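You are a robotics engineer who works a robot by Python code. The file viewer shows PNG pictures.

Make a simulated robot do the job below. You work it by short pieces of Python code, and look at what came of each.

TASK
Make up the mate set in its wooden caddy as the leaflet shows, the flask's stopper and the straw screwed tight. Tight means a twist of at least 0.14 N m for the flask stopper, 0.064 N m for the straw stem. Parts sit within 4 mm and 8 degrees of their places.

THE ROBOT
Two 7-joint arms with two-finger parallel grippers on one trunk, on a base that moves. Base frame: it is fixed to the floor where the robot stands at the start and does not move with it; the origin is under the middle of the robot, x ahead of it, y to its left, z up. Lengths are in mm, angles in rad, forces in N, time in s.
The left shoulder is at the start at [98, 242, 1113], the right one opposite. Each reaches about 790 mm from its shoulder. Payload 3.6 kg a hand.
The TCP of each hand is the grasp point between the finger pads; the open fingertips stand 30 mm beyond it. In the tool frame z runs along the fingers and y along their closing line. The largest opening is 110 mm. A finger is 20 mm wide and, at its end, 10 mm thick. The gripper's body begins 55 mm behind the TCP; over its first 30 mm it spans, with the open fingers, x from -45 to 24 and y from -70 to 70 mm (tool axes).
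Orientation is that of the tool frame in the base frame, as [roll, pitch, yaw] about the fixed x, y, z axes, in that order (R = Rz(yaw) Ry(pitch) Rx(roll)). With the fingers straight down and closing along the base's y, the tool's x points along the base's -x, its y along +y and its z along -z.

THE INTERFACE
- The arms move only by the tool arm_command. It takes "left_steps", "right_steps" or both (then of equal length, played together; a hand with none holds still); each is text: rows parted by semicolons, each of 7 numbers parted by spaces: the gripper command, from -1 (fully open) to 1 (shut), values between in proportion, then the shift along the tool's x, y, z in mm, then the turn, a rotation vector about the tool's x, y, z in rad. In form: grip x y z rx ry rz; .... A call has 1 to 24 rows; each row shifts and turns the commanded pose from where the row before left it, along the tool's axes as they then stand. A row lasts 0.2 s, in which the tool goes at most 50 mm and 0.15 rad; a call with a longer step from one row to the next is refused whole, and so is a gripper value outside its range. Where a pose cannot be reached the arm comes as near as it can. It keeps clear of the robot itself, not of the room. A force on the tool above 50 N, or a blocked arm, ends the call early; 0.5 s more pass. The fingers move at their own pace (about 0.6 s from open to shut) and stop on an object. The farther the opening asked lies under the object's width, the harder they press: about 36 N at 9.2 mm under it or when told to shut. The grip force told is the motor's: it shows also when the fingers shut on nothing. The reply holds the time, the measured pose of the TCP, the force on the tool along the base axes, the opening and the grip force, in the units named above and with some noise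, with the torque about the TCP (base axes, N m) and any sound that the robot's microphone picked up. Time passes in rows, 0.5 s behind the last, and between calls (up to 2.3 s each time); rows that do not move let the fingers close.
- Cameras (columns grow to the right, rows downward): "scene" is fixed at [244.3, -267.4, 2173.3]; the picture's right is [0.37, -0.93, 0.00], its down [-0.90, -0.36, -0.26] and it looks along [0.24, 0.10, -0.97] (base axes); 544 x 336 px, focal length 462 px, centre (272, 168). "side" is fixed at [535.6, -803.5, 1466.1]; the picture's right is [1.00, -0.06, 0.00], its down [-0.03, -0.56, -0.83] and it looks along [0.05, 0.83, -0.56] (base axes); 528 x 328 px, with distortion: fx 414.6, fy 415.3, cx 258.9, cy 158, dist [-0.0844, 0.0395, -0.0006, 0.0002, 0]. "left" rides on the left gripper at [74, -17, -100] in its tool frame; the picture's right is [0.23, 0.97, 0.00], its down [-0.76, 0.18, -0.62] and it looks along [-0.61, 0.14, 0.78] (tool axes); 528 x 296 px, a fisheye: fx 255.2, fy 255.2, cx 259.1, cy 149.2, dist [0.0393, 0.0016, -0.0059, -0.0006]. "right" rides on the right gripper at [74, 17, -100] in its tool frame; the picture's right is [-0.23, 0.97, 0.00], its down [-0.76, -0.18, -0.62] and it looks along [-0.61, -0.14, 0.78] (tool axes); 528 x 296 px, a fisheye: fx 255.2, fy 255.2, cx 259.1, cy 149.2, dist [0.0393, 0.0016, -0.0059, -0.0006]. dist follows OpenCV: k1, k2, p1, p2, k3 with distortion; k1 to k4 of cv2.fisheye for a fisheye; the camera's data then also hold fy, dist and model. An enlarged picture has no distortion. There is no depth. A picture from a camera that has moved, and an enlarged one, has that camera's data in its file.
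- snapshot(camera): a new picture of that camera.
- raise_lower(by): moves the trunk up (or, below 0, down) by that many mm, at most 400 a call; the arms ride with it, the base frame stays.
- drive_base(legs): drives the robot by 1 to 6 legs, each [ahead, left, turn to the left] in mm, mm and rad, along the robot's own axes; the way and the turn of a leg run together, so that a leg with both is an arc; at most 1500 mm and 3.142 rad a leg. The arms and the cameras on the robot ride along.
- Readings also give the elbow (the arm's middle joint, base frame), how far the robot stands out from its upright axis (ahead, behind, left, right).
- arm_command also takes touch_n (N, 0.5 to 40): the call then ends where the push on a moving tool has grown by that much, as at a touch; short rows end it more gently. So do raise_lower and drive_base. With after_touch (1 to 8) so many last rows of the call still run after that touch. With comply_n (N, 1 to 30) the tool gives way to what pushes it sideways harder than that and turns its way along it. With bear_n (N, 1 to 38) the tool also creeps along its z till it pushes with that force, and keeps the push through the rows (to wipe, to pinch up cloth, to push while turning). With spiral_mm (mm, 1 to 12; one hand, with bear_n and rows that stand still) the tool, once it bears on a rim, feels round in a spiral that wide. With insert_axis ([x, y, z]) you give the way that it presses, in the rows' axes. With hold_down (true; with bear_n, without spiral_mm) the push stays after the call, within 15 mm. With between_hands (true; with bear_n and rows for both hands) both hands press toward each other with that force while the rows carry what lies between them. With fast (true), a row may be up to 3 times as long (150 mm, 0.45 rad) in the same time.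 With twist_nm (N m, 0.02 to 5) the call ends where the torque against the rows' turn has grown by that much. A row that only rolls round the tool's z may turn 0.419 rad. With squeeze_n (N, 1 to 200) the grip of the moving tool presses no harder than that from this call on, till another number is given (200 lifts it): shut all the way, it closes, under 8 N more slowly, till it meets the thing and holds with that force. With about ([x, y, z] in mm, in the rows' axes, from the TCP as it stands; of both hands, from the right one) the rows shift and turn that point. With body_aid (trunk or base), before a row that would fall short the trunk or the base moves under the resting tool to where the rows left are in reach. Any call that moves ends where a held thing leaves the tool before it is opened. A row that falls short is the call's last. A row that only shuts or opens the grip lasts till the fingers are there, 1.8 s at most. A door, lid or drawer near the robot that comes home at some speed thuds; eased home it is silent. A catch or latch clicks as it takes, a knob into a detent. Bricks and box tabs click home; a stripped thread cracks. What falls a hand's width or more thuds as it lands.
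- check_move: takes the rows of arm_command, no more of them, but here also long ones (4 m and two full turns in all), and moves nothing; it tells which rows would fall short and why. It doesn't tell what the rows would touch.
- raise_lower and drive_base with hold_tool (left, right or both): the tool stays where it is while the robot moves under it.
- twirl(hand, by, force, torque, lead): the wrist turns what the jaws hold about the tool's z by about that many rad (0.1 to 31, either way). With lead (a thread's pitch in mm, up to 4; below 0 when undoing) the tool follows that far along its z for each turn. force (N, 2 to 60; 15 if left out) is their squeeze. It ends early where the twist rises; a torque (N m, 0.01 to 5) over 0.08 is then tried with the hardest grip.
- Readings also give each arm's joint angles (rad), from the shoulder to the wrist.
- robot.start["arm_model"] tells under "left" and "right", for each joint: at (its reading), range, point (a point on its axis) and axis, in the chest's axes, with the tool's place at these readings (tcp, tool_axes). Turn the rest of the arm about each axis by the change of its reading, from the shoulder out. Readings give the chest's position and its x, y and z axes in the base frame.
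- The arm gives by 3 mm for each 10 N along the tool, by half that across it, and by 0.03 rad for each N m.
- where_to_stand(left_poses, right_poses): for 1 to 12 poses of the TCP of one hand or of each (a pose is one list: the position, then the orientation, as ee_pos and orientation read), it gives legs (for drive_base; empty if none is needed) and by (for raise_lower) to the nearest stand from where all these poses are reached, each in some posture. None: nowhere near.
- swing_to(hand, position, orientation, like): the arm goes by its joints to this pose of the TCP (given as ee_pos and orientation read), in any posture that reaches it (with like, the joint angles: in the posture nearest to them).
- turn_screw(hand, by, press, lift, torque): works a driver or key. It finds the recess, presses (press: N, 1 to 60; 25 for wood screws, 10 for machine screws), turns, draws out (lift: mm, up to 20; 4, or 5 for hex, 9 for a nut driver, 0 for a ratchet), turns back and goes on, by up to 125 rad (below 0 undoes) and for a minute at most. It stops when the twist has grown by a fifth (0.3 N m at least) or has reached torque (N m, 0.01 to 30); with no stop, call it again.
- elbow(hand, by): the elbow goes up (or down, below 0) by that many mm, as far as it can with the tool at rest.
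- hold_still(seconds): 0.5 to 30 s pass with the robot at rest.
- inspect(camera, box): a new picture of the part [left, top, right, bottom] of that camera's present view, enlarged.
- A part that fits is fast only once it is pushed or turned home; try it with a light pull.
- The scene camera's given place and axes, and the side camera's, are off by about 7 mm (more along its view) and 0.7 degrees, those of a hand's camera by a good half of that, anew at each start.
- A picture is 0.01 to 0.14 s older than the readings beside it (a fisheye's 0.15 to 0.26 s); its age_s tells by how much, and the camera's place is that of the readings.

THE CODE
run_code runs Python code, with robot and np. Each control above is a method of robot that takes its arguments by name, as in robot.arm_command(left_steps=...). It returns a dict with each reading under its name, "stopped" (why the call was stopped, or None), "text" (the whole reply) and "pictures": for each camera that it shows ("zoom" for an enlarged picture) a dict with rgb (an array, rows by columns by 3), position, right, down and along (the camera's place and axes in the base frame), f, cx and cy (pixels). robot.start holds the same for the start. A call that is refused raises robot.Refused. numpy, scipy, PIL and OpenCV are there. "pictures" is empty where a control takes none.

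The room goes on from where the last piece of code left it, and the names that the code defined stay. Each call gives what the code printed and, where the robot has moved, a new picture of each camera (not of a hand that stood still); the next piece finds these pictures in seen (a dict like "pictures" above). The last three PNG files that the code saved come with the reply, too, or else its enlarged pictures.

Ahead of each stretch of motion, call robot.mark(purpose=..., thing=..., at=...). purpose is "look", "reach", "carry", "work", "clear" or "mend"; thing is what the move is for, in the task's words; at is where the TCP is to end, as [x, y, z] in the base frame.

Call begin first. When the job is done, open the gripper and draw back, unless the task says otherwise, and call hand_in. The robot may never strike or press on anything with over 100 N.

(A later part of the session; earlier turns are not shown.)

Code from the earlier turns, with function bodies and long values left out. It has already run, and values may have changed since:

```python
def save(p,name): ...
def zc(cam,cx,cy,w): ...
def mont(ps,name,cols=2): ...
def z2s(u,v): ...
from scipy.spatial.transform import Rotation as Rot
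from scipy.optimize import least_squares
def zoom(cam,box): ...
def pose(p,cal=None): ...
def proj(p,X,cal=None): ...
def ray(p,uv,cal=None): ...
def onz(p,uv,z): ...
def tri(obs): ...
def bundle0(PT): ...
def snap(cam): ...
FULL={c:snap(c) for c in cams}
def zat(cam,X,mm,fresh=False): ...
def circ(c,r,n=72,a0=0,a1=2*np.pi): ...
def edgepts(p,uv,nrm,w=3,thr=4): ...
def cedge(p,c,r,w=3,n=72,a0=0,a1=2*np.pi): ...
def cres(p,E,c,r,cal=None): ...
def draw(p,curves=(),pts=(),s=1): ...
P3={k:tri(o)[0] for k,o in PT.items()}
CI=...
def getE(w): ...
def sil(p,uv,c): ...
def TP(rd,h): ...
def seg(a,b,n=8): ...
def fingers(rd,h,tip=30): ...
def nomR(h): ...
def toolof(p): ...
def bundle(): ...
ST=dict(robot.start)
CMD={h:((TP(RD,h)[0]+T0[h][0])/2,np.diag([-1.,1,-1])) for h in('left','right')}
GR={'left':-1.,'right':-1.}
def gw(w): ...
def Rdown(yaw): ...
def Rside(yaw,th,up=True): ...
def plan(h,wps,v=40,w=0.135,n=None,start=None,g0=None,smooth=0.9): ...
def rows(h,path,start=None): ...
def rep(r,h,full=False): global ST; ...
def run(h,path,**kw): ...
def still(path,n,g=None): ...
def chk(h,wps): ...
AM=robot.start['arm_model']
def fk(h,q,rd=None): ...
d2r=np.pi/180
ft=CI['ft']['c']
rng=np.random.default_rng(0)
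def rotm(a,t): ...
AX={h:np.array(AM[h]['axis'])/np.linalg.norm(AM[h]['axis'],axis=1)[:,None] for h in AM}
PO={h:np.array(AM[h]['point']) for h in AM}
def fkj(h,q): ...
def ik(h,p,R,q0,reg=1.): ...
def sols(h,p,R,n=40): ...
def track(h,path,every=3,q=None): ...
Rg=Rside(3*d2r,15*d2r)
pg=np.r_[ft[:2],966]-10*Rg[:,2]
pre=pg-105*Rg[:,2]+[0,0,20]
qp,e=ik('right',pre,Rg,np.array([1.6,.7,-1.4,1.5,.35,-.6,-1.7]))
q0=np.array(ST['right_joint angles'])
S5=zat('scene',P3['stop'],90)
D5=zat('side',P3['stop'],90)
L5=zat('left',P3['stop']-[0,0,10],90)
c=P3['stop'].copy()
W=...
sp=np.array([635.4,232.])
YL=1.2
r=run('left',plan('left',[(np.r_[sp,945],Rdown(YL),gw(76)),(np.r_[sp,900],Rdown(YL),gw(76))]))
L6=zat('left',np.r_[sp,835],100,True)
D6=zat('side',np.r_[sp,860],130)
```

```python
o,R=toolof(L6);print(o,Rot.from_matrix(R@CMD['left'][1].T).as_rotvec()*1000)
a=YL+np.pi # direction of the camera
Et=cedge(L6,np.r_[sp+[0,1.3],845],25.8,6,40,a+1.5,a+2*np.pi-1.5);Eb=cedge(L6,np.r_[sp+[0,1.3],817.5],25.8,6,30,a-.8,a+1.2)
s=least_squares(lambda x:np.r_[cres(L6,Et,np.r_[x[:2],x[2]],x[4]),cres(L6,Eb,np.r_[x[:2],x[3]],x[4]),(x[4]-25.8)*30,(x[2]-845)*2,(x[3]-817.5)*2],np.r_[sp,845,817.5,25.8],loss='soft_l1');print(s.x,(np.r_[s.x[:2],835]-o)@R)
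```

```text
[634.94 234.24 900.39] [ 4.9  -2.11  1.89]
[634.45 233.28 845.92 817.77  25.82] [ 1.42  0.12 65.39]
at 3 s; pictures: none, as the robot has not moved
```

```python
def rep0(r,h):
    q=snap(h);FULL[h]=q;o,Rc=toolof(q);print('   cam-derived',o,'err',o-CMD[h][0],Rot.from_matrix(Rc@CMD[h][1].T).as_rotvec()*1000)
p=np.r_[sp+[-.5,-1.0],855]
r=run('left',still(plan('left',[(p,None,gw(68))],v=25),1,1.),squeeze_n=15);rep0(r,'left')
if 46<r['left_width']<54:
    robot.mark(purpose='carry',thing='flask stopper',at=[590,275,1115])
    r=run('left',plan('left',[(p+[0,0,50],None,1),((590,275,1115),None,1)]));rep0(r,'left')
    o,R=toolof(FULL['left']);L7=zat('left',o+R@[0,0,20],90);D7=zat('side',o+R@[0,0,20],90)
    mont([draw(q,[circ(o+R@[0,0,10],25.8),circ(o+R@[0,0,37.5],25.8)]) for q in(L7,D7)],'a.png')
```

```text
t 5.6 stop: None | pos [632.5 232.4 853.4] err [-2.4  1.4 -1.6] rot mrad [-2.65  1.46  5.59] F [-0.3, 0.7, 0.5] M [0.02, 0.01, 0.05] w 51.4 13.4 q [1.868, 0.483, -1.979, 1.122, 2.243, -1.508, 2.232] elb [386.3, 363.7, 1125.3]
    ["left joints allow a turn about the tool's z of: [5.411, -1.047]"]
   cam-derived [631.13 232.19 853.41] err [-3.77  1.19 -1.59] [-0.99  1.52  5.14]
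t 7.7 stop: None | pos [ 589.7  275.7 1118.5] err [-0.3  0.7  3.5] rot mrad [-0.36  1.85  1.59] F [-0.5, -0.7, 0.9] M [-0.03, 0.02, 0.05] w 51.4 14.0 q [2.398, 0.592, -2.002, 1.185, 2.77, -2.1, 2.435] elb [330.4, 393.1, 1255.9]
    ["left joints allow a turn about the tool's z of: [6.109, -0.698]"]
   cam-derived [ 589.97  277.77 1118.86] err [-0.03  2.77  3.86] [0.86 0.57 4.53]
at 8 s; pictures: scene, left, side, a.png
```

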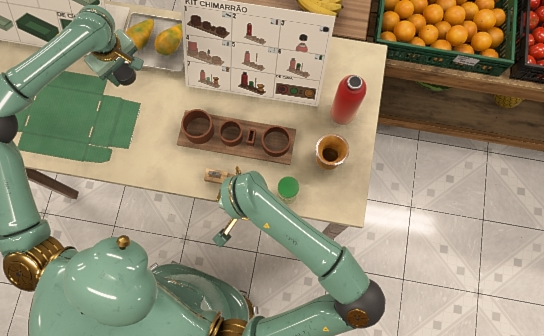

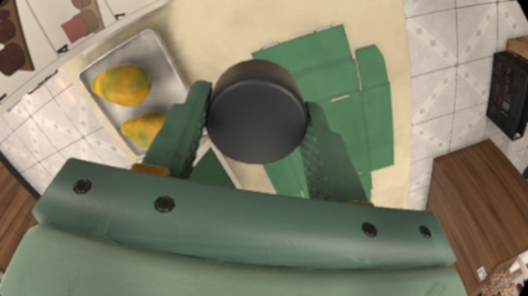

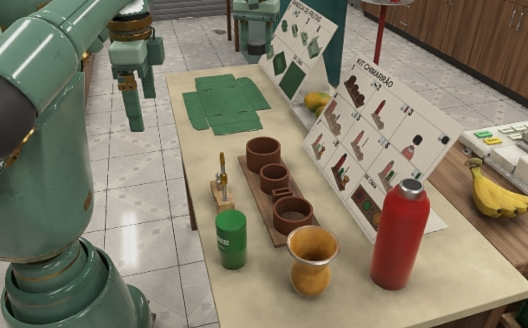

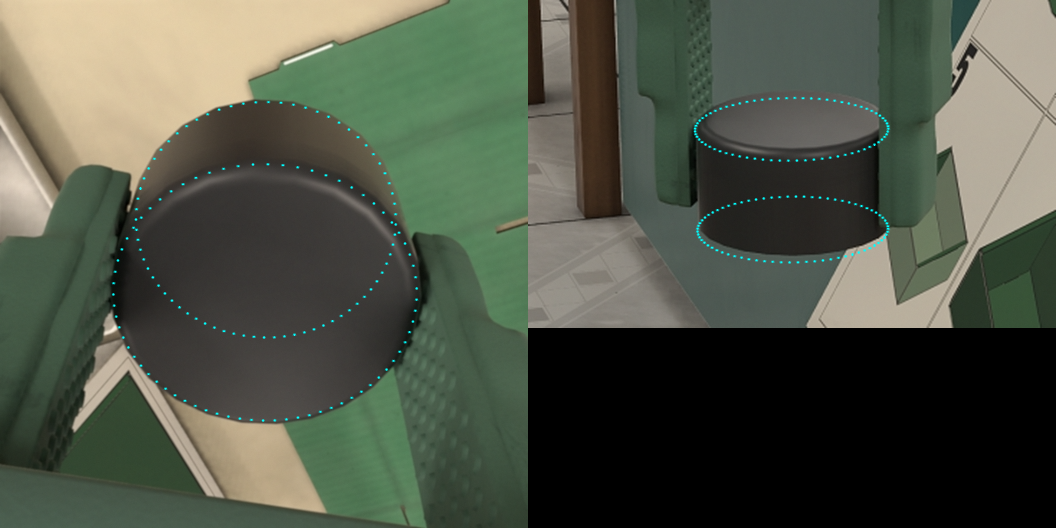

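```python
robot.mark(purpose='reach',thing='flask',at=[float(x) for x in pg])
r=robot.swing_to(hand='right',position=[float(x) for x in pre],orientation=[float(x) for x in Rot.from_matrix(Rg).as_euler('xyz')],like=[1.68,.93,-1.55,1.74,.47,-.9,-1.5])
CMD['right']=(pre.copy(),Rg.copy());rep(r,'right');rep0(r,'right')
R5=zat('right',np.r_[ft[:2],1005],130);D8=zat('side',[770,-277,1000],150);S8=zat('scene',[770,-277,1000],190)
cv=[circ(ft,16),circ(np.r_[ft[:2],1005],39),circ(np.r_[ft[:2],960],39)]+fingers(r,'right')
mont([draw(q,cv) for q in(R5,D8,S8)],'a.png',3)
```

```text
t 12.4 stop: None | pos [ 708.  -279.5 1017.3] err [-0.12  0.11  1.54] rot mrad [-0.3  -2.02  3.1 ] F [0.0, 0.1, 0.0] M [0.0, 0.0, 0.03] w 109.8 0.0 q [1.67, 0.937, -1.559, 1.742, 0.452, -0.892, -1.508] elb [300.9, -474.9, 1086.5]
   cam-derived [ 707.04 -279.36 1017.29] err [-1.08  0.24  1.52] [ 2.5  -1.21  0.82]
at 12 s; pictures: scene, right, side, a.png
```

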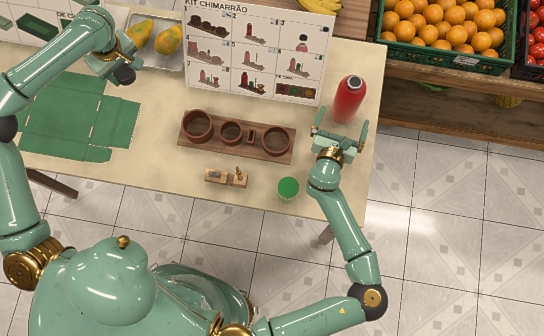

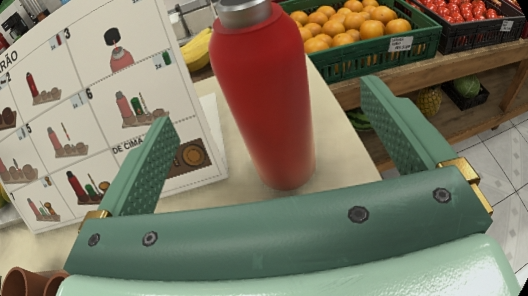

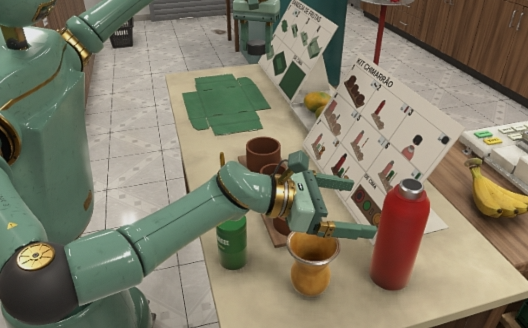

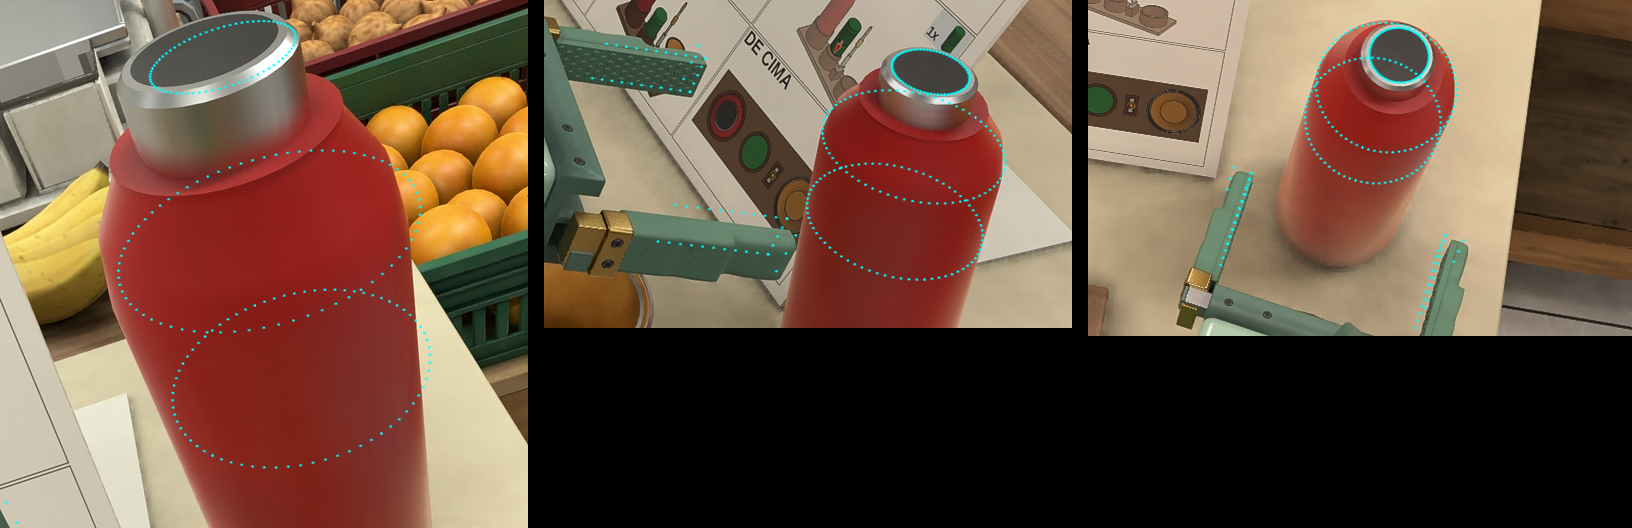

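```python
pg=np.r_[ft[:2]+[0,2.8],968]-10*Rg[:,2]
r=run('right',still(plan('right',[(pg-35*Rg[:,2],None,-1),(pg,None,-1)],v=30),1,1.),squeeze_n=200);rep0(r,'right')
D9=zat('side',[770,-277,960],230);S9=zat('scene',ft,110);R6=zat('right',np.r_[ft[:2],1005],130)
cv=[circ(ft,16),circ(np.r_[ft[:2],1005],39),circ(np.r_[ft[:2],830],39)]
mont([draw(q,cv) for q in(R6,D9,S9)],'a.png',3)
```

```text
t 14.7 stop: None | pos [ 810.4 -274.5  970.5] err [ 1.   -3.   -0.09] rot mrad [-1.26 -3.08  5.24] F [-0.6, 0.6, -1.6] M [-0.02, -0.04, 0.02] w 77.8 35.7 q [1.625, 0.618, -1.588, 1.126, 0.325, -0.531, -1.602] elb [364.7, -397.9, 1067.4]
    ["right joints allow a turn about the tool's z of: [6.283, -2.443]"]
   cam-derived [ 809.63 -273.21  969.73] err [ 0.22 -1.71 -0.86] [0.79 0.38 3.77]
at 15 s; pictures: scene, right, side, a.png
```

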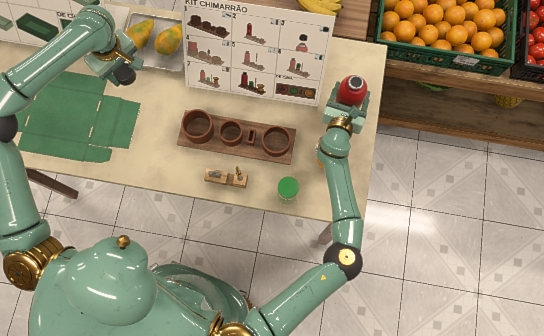

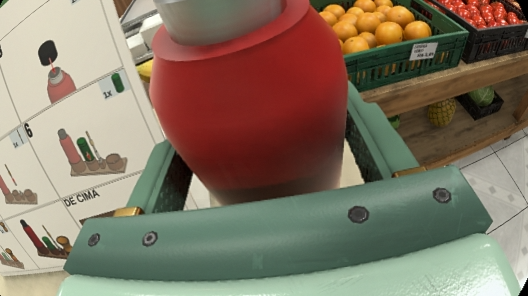

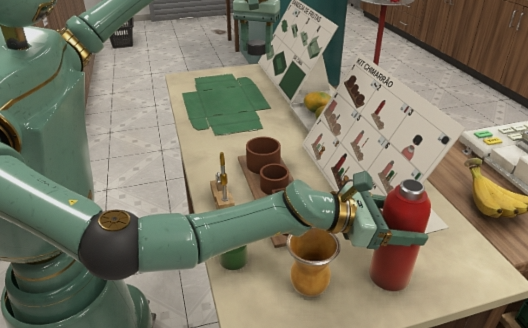

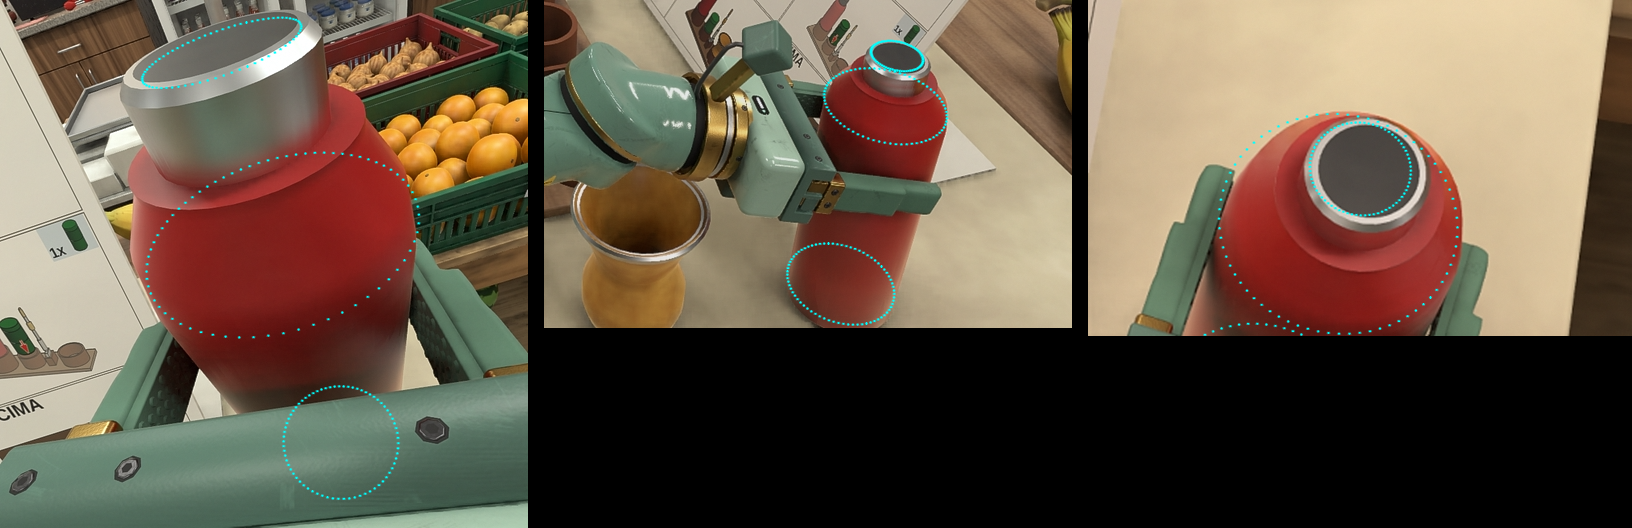

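```python
Rp=Rside(26*d2r,15*d2r);c1=CI['r1']['c'];pp=np.r_[c1[:2],980.5]-10*Rp[:,2]
W=[(pg+[-3,0,60],Rg,1),(pg+[-25,20,108],Rg,1),(pp+[0,0,98],Rp,1),(pp+[0,0,74],Rp,1)]
chk('right',W+[(pp,Rp,1)])
robot.mark(purpose='carry',thing='flask',at=[float(x) for x in pp])
r=run('right',plan('right',W,v=32));rep0(r,'right')
Da=zat('side',np.r_[c1[:2],1125],110);Db=zat('side',np.r_[c1[:2],910],130);Sa=zat('scene',np.r_[c1[:2],1125],100);Sb=zat('scene',np.r_[c1[:2],905],130)
cv=[circ(np.r_[c1[:2],1132],16),circ(np.r_[c1[:2],908],39),circ(c1,45.4)]
mont([draw(q,cv) for q in(Da,Sa,Db,Sb)],'a.png',2)
```

```text
every row is in reach
t 18.9 stop: None | pos [ 588.9  109.6 1059.1] err [1.59 0.66 2.01] rot mrad [-1.02  1.73  2.64] F [1.2, -0.7, -4.3] M [-0.02, -0.01, 0.01] w 77.8 35.7 q [1.784, 0.152, -1.58, 1.78, 0.672, -1.4, -1.274] elb [410.1, -261.0, 1109.0]
    ["right joints allow a turn about the tool's z of: [3.142, -2.793]"]
   cam-derived [ 586.76  110.47 1057.7 ] err [-0.55  1.52  0.61] [1.89 3.77 2.51]
at 19 s; pictures: scene, right, side, a.png
```

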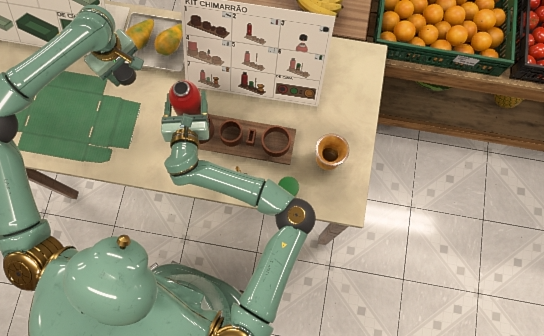

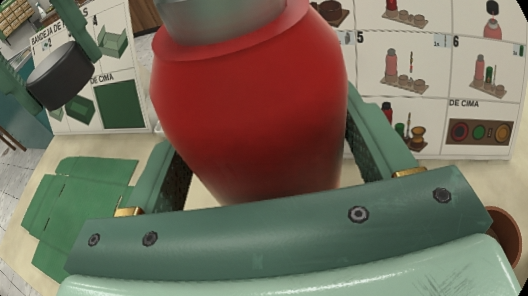

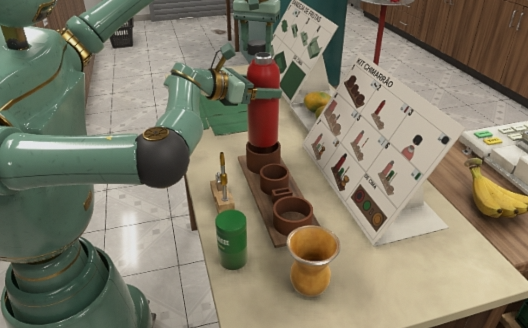

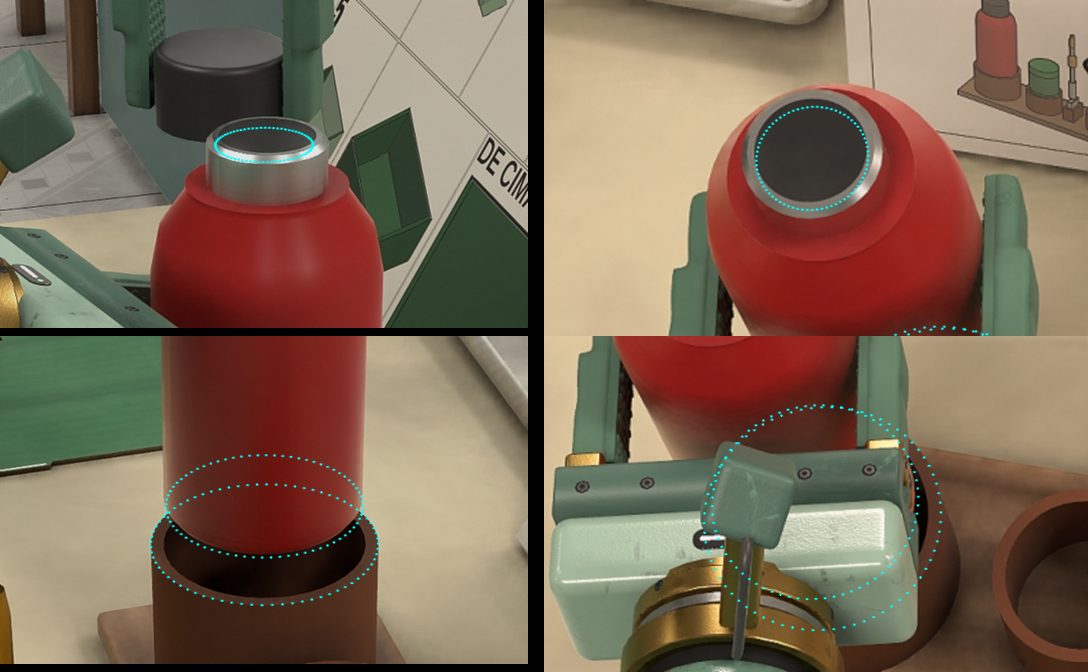

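```python
def fitc(ps,c,r,ws=(8,3,2),fixz=False,**kw):
    c=np.array(c,float)
    for w in ws:
        Es=[cedge(p,c,r,w,**kw) for p in ps];z0=c[2]
        s=least_squares(lambda x:np.concatenate([cres(p,E,x,r) for p,E in zip(ps,Es) if len(E)]+[[(x[2]-z0)*(100 if fixz else 0)]]),c,loss='cauchy',f_scale=1);c=s.x
    print('fitc',c,'med',np.median(abs(s.fun)));return c
def siledge(p,a,b,r,w=5,n=20):
    o,_=pose(p);u=(b-a)/np.linalg.norm(b-a);out=[]
    for sg in(1,-1):
        P=seg(a,b,n);m=np.cross(u,a-o);m/=np.linalg.norm(m);uv=proj(p,P+sg*r*m);t=uv[-1]-uv[0];t/=np.linalg.norm(t)
        out.append(edgepts(p,uv,np.tile([t[1],-t[0]],(n,1)),w)[0])
    return np.concatenate(out)
def silres(p,E,a,u,r):
    o,R=pose(p);d=np.c_[(E[:,0]-p['cx'])/p['f'],(E[:,1]-p['cy'])/p['f'],np.ones(len(E))]@R.T;m=np.cross(d,u);m/=np.linalg.norm(m,axis=1)[:,None]
    return abs(m@(a-o))-r
top=fitc([Da,Sa],tri([(Da,(267,136)),(Sa,(267,150))])[0],16,(3,2))
E1=siledge(Db,np.r_[c1[:2],920],np.r_[c1[:2],980],39);E2=siledge(Da,np.r_[c1[:2],1075],np.r_[c1[:2],1090],39)
for E,p,z in((E1,Db,950),(E2,Da,1082)):
    s=least_squares(lambda x:silres(p,E,np.r_[x[0],c1[1],z],np.array([0,0,1.]),x[1]),[c1[0],39],loss='cauchy',f_scale=.3);print(z,s.x)
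print(c1)
print(fitc([S9],ft+[-1,-1,0],16,(5,3),True)-ft)
```

```text
fitc [ 597.07  113.58 1134.95] med 0.20665732146649066
950 [595.72  39.17]
1082 [596.7  39.1]
[595.99 113.18 890.33]
fitc [ 819.31 -276.58 1045.86] med 0.1255889880855499
[ 0.26 -2.79  0.  ]
at 19 s; pictures: none, as the robot has not moved
```

```python
p,R=CMD['right'];R2=Rot.from_rotvec([0,-.006,0]).as_matrix()@R
r=run('right',plan('right',[(p+[-.5,-.4,-10],R2,1),(p+[-.5,-.4,-81],R2,1)],v=5),touch_n=5);rep0(r,'right')
Da=zat('side',np.r_[c1[:2],1050],110);Db=zat('side',np.r_[c1[:2],900],130);Sa=zat('scene',np.r_[c1[:2],1050],100);Sb=zat('scene',CI['r3']['c']+[-10,60,0],160)
cv=[circ(np.r_[c1[:2],1058],16),circ(c1,45.4),circ(CI['r3']['c'],43.45),circ(CI['r2']['c'],35.4)]
mont([draw(q,cv) for q in(Da,Sa,Db,Sb)],'a.png',2)
```

```text
t 23.1 stop: stopped in row 18 (right hand): the force on the tool changed by as much as was asked; the commanded pose now lies on the row's line, as far along as the tool got | pos [586.7 109.1 982.2] err [-0.11  0.56  6.11] rot mrad [ 1.58 -2.15  1.91] F [0.5, 0.8, -0.8] M [0.02, -0.07, 0.04] w 77.8 36.3 q [1.635, 0.15, -1.672, 1.754, 0.449, -1.365, -1.197] elb [405.7, -260.6, 1062.3]
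    ["right joints allow a turn about the tool's z of: [3.142, -2.793]", "stopped in row 18 (right hand): the force on the tool changed by as much as was asked; the commanded pose now lies on the row's line, as far along as the tool got"]
   cam-derived [584.86 107.75 981.43] err [-1.84 -1.35 -0.77] [ 0.97  2.31 -0.7 ]
at 23 s; pictures: scene, right, side, a.png
```

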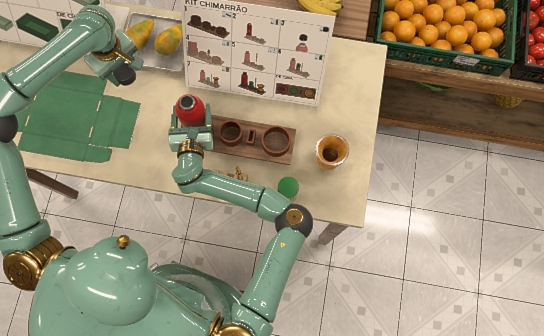

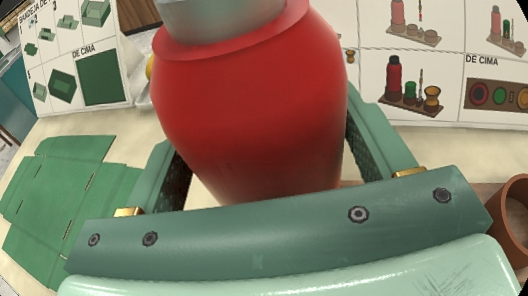

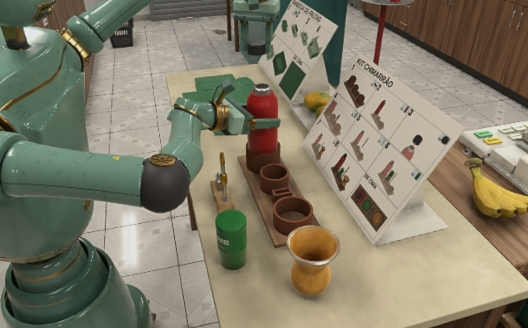

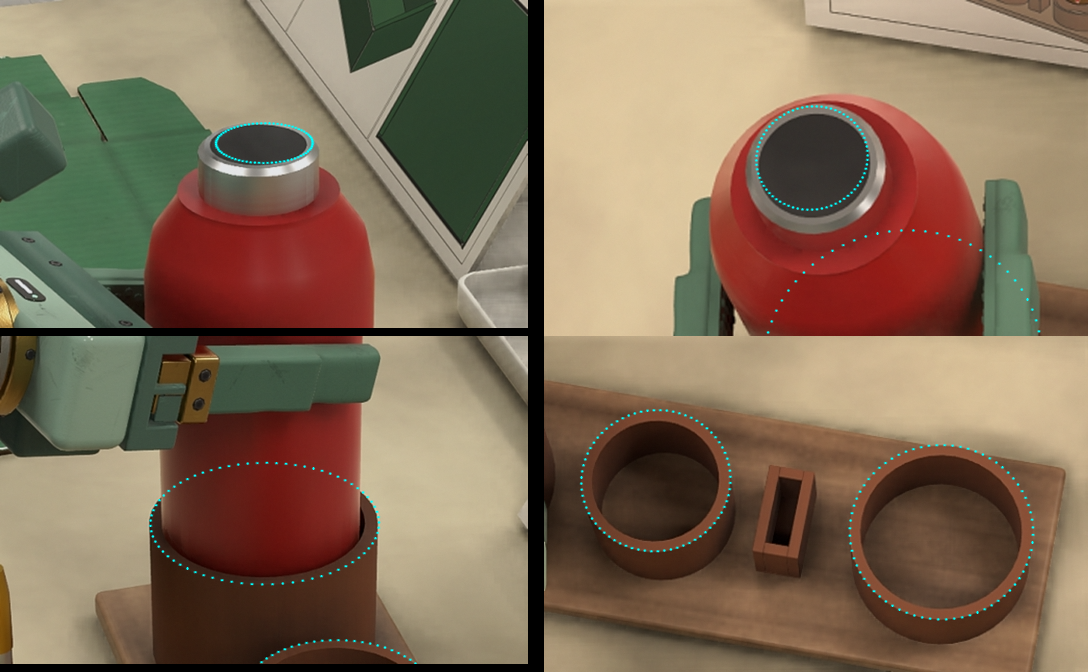

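```python
top=fitc([Da,Sa],tri([(Da,(259,144)),(Sa,(271,164))])[0],16,(3,2))
CMD['left']=((TP(ST,'left')[0]+toolof(FULL['left'])[0])/2,CMD['left'][1])
robot.mark(purpose='carry',thing='flask stopper',at=[float(top[0]),float(top[1]),1090.])
r=run('left',plan('left',[(np.r_[top[:2],1122],None,1),(np.r_[top[:2],1104],None,1)],v=32));rep0(r,'left')
def lookcap():
    global Da,La,Sa,Ra
    o,R=toolof(FULL['left'])
    Da=zat('side',top+[0,0,10],90);La=zat('left',o+R@[0,0,35],110);Sa=zat('scene',top+[0,0,10],100);Ra=zat('right',top+[0,0,-5],80,True)
    cv=[circ(np.r_[top[:2],o[2]-10],25.8),circ(np.r_[top[:2],o[2]-37.5],25.8),circ(top,16),circ(top-[0,0,16],26.7),circ(top-[0,0,38],39)]
    mont([draw(q,cv) for q in(La,Ra,Da,Sa)],'a.png',2)
lookcap()
```

```text
fitc [ 593.94  111.51 1058.2 ] med 0.2248951981244394
t 24.9 stop: None | pos [ 592.7  112.4 1102.4] err [-1.24  0.89 -1.6 ] rot mrad [-0.93  3.14  1.59] F [-1.0, 1.0, -0.6] M [0.0, 0.03, 0.03] w 51.4 13.9 q [2.34, 0.244, -1.969, 1.098, 2.801, -1.97, 2.604] elb [367.8, 291.9, 1262.7]
    ["left joints allow a turn about the tool's z of: [6.283, -0.349]"]
   cam-derived [ 592.27  111.61 1103.18] err [-1.68  0.11 -0.82] [1.33 1.5  4.69]
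at 25 s; pictures: scene, left, side, a.png
```

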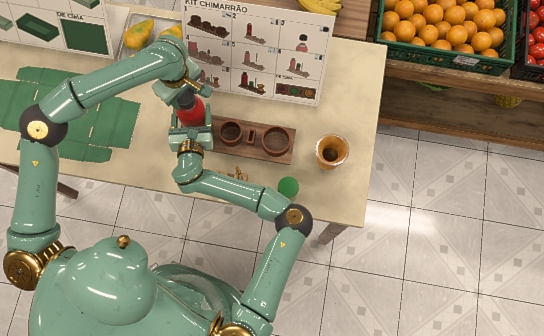

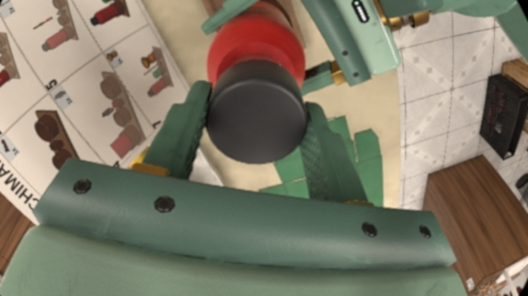

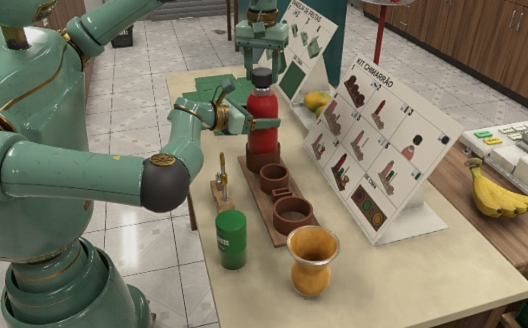

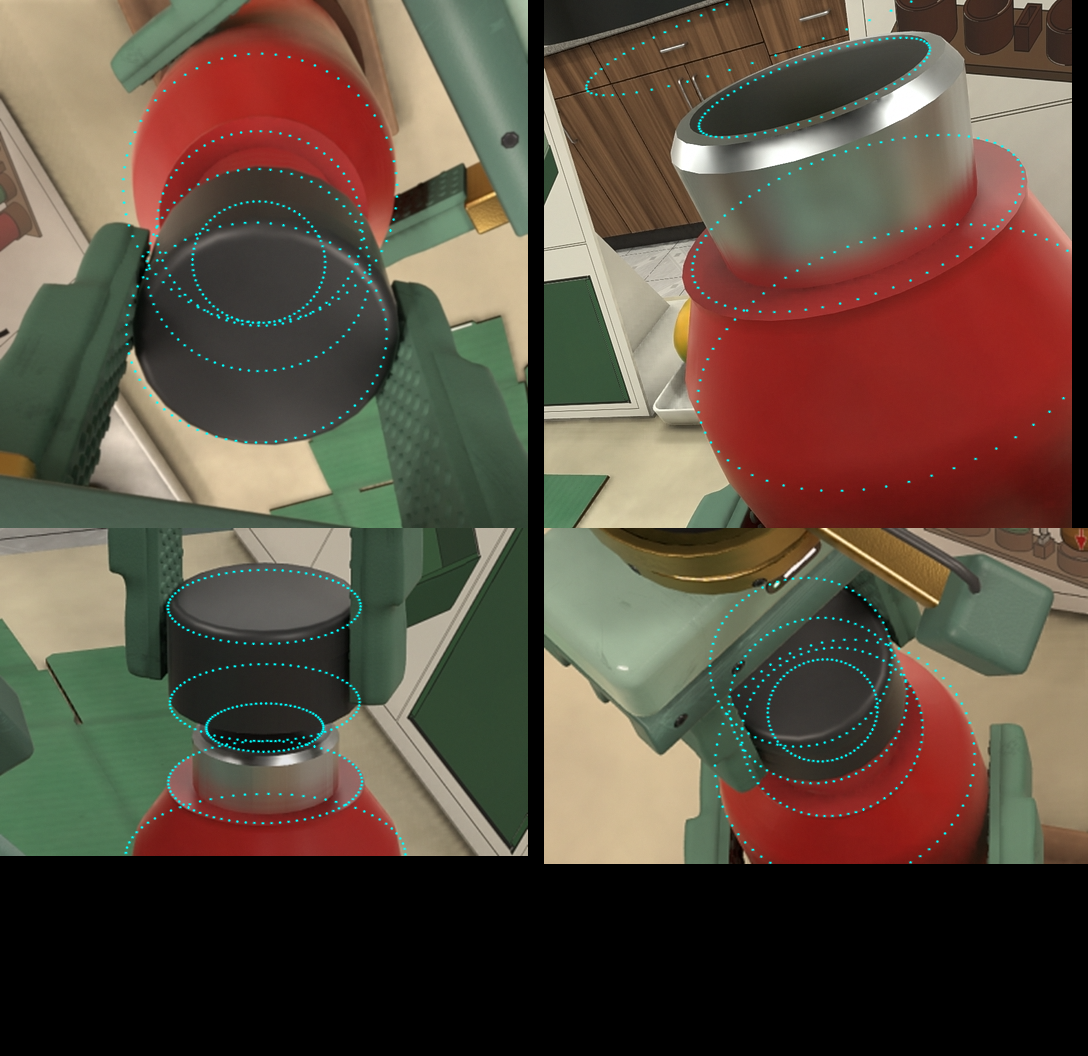

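```python
o,R=toolof(La)
# ledge radius and height from the side camera
E=cedge(Da,top-[0,0,16],26.7,3,60,np.pi*.9,np.pi*2.1)
s=least_squares(lambda x:cres(Da,E,np.r_[x[0],top[1],x[1]],x[2]),[top[0],1042,26.7],loss='cauchy');print('ledge',s.x);zl_,rl=s.x[1:]
a=YL+np.pi
X=onz(La,(262,118),zl_);c0=X-rl*np.r_[np.cos(a+.2),np.sin(a+.2),0];print(c0)
cl=fitc([La],c0,rl,(4,3),True,a0=a-1.1,a1=a+1.5);print('ledge in tool',(cl-o)@R,cl-o)
E=siledge(La,np.r_[cl[:2],1000],np.r_[cl[:2],1018],39,4)
# stopper
Eb=cedge(Da,np.r_[top[:2]+[-.8,0],1067.5],25.8,3,40,np.pi*1.05,np.pi*1.75);Et=cedge(Da,np.r_[top[:2]+[-.8,0],1095.5],25.5,3,40,np.pi*.2,np.pi*.95)
Es=cedge(Sa,np.r_[top[:2]+[-.8,0],1067.5],25.8,5,40,np.pi*1.0,np.pi*1.7)
s=least_squares(lambda x:np.r_[cres(Da,Eb,x,25.8),cres(Sa,Es,x,25.8)],np.r_[top[:2],1067],loss='cauchy');print('stopper bottom',s.x,np.median(abs(s.fun)),top)
mont([draw(La,[circ(cl,rl)]),draw(Sa,[circ(s.x,25.8)],[Es]),draw(Da,[circ(s.x,25.8)],[Eb])],'a.png',3)
```

```text
ledge [ 594.13 1041.72   27.17]
[ 593.1   109.4  1041.72]
fitc [ 592.34  109.24 1041.72] med 0.37356494084214764
ledge in tool [ 2.23 -1.03 61.46] [  0.07  -2.37 -61.46]
stopper bottom [ 593.83  111.58 1067.69] 0.20670575660813567 [ 593.94  111.51 1058.2 ]
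at 25 s; pictures: a.png
```

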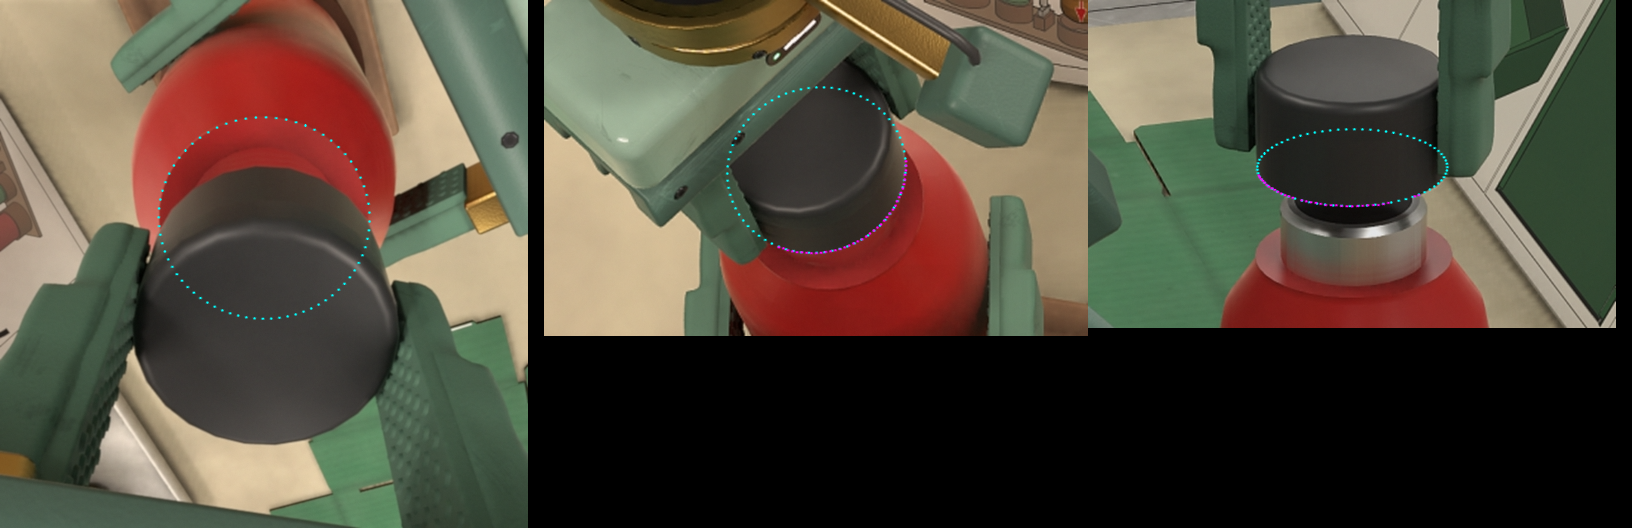

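```python
p,R=CMD['left'];Rcap=R.copy()
r=run('left',plan('left',[(p+[0,-.5,-5],None,1),(p+[0,-.5,-27],None,1)],v=2.5),touch_n=4);rep0(r,'left')
Da=zat('side',top+[0,0,0],90);La=zat('left',top,110)
mont([draw(q,[circ(np.r_[top[:2],zl_],rl)]) for q in(La,Da)],'a.png',2)
print(r['right_wrist_force'],r['right_moment'])
```

```text
t 27.4 stop: stopped in row 10 (left hand): the force on the tool changed by as much as was asked; the commanded pose now lies on the row's line, as far along as the tool got | pos [ 592.9  112.3 1085.5] err [-1.04  1.29  8.5 ] rot mrad [0.94 2.42 1.59] F [0.3, 1.0, 0.4] M [0.02, 0.0, -0.01] w 51.4 13.5 q [2.316, 0.258, -1.969, 1.134, 2.754, -1.923, 2.601] elb [370.7, 294.7, 1256.8]
    ["left joints allow a turn about the tool's z of: [6.283, -0.524]", "stopped in row 10 (left hand): the force on the tool changed by as much as was asked; the commanded pose now lies on the row's line, as far along as the tool got"]
   cam-derived [ 593.27  111.81 1085.74] err [ 0.37 -0.49  0.24] [ 1.09 -1.52  5.22]
[1.2, -0.7, -1.2] [0.01, -0.05, 0.0]
at 27 s; pictures: scene, left, side, a.png
```

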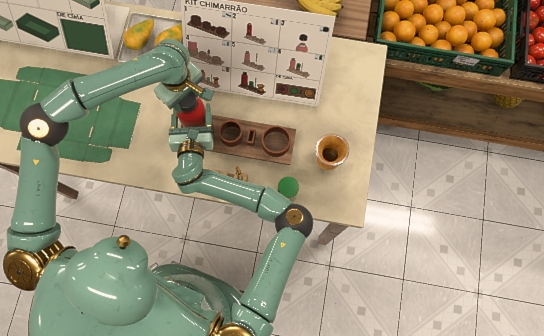

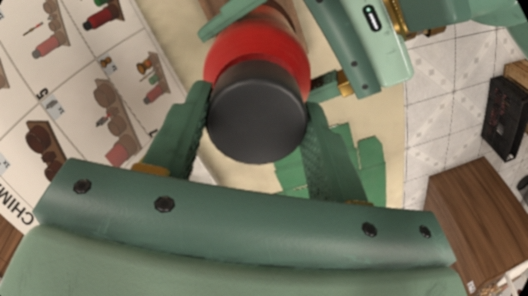

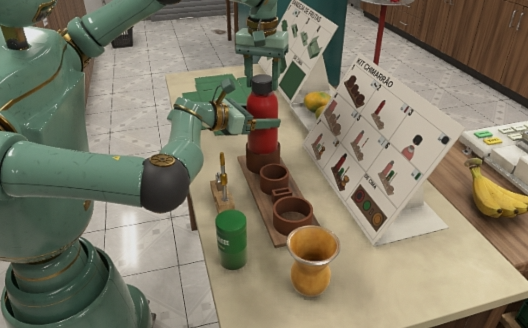

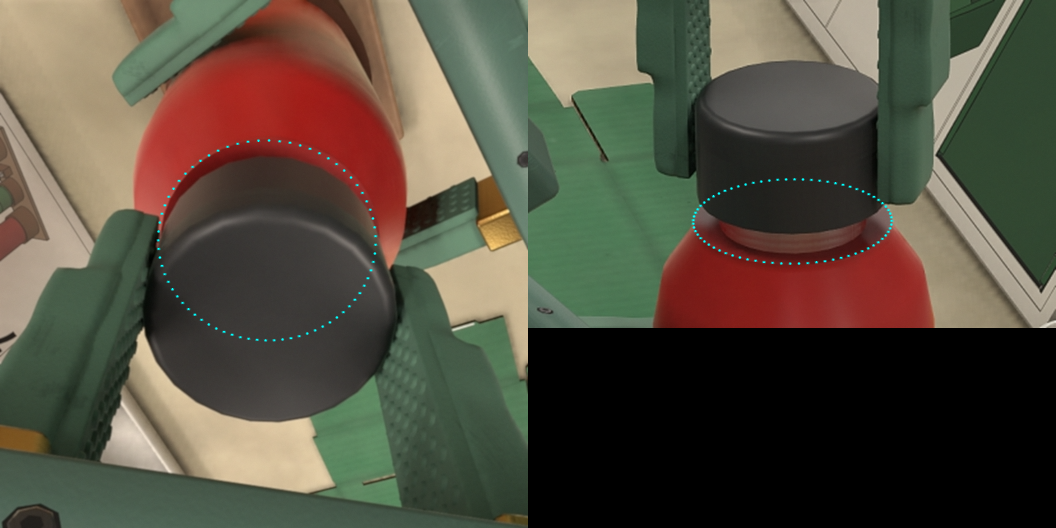

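```python
CMD['left']=(CMD['left'][0],Rcap)
def turnpath(h,ang,n,dz=0):
    p,R=CMD[h];return [(p+R[:,2]*dz*(i+1)/n,R@Rot.from_rotvec([0,0,ang*(i+1)/n]).as_matrix(),GR[h]) for i in range(n)]
tp=turnpath('left',5.28,24);print(robot.check_move(left_steps=rows('left',tp))['text'])
robot.mark(purpose='work',thing='flask stopper',at=[593.,112.,1081.])
r=run('left',tp,bear_n=4,twist_nm=0.12,squeeze_n=9);rep0(r,'left')
print(r['right_wrist_force'],r['right_moment'])
Da=zat('side',top+[0,0,0],90);Ra=zat('right',top+[0,0,-5],80,True)
mont([draw(q,[circ(np.r_[top[:2],zl_],rl)]) for q in(Ra,Da)],'a.png',2)
```

```text
every row is in reach
t 32.7 stop: None | pos [ 593.5  111.8 1081.7] err [ 0.6 -0.5 -3.8] rot mrad [-2.78 -1.28 -8.59] F [-0.7, 1.3, 2.5] M [0.14, 0.01, 0.02] w 51.5 11.4 q [1.833, 0.234, -1.052, 1.148, 2.69, -2.882, -1.897] elb [403.6, 288.3, 1136.2]
    ["left joints allow a turn about the tool's z of: [1.047, -5.76]"]
   cam-derived [ 593.    112.55 1081.  ] err [ 0.1   0.25 -4.5 ] [-0.01 -1.73 -3.65]
[0.8, -1.5, -5.5] [-0.04, 0.05, -0.03]
at 33 s; pictures: scene, left, side, a.png
```

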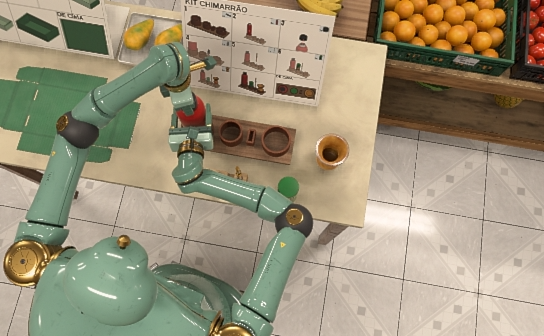

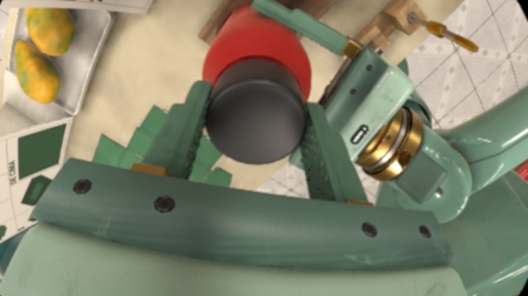

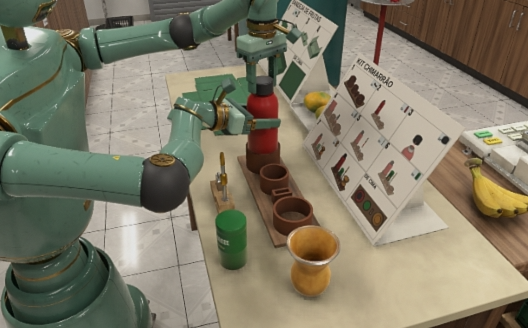

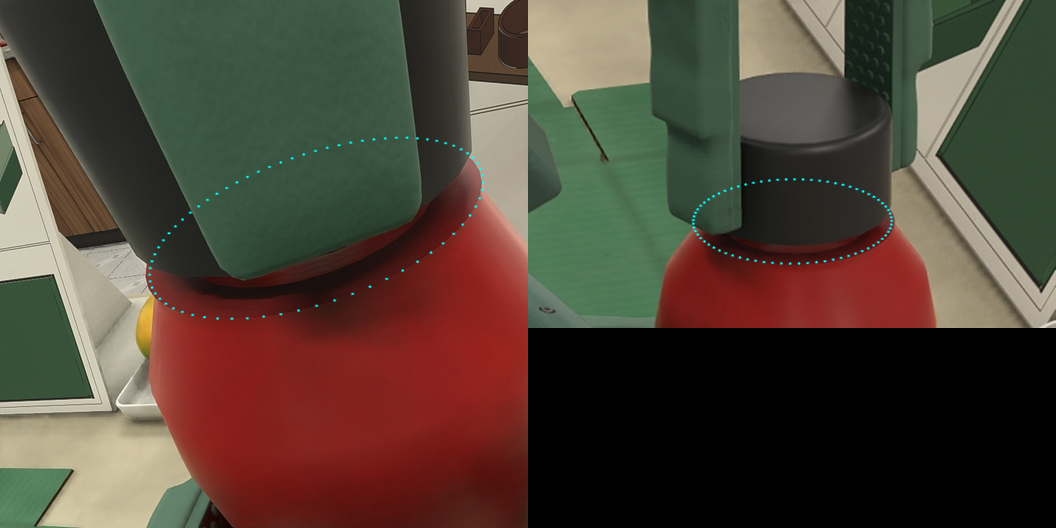

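```python
r=robot.twirl(hand='left',by=8,force=12,torque=0.22,lead=4);print(r['text']);ST=r
Da=zat('side',top+[0,0,0],90);Ra=zat('right',top+[0,0,-5],80,True)
mont([draw(q,[circ(np.r_[top[:2],zl_],rl)]) for q in(Ra,Da)],'a.png',2)
```

```text
t: 59.4
left_ee_pos: [594.4, 110.4, 1077.5]
left_orientation: [-3.138, 0.007, 1.192]
left_wrist_force: [-0.2, 0.1, 0.2]
left_mean force: [0.26, -0.14, -0.25]
left_moment: [0.0, 0.01, -0.01]
left_width: 65.0
left_grasp_force: 0.0
left_joint angles: [2.183, 0.295, -1.74, 1.145, 2.641, -2.072, -0.41]
left_elbow: [381.9, 302.4, 1227.5]
right_ee_pos: [587.0, 107.6, 983.1]
right_orientation: [3.128, -1.314, 0.468]
right_wrist_force: [0.4, 0.8, -4.0]
right_mean force: [-0.07, -0.03, -4.03]
right_moment: [-0.06, 0.01, 0.04]
right_width: 77.8
right_grasp_force: 35.4
right_joint angles: [1.637, 0.152, -1.672, 1.756, 0.452, -1.365, -1.199]
right_elbow: [406.7, -261.2, 1063.2]
trunk travel left (down, up): [-230.0, 533.0]
robot x, y, heading: [2.1, 0.3, -0.002]
stands out: [656.0, 270.0, 377.0, 314.0]
chest position: [79.3, -0.7, 1116.4]
chest axes: [[0.9759, 0.0, -0.2182], [0.0, 1.0, -0.0001], [0.2182, 0.0001, 0.9759]]
fingers rolled: 7.034
strokes: 5
stopped: the twist at the wrist rose to the torque asked for
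at 59 s; pictures: scene, left, side, a.png
```

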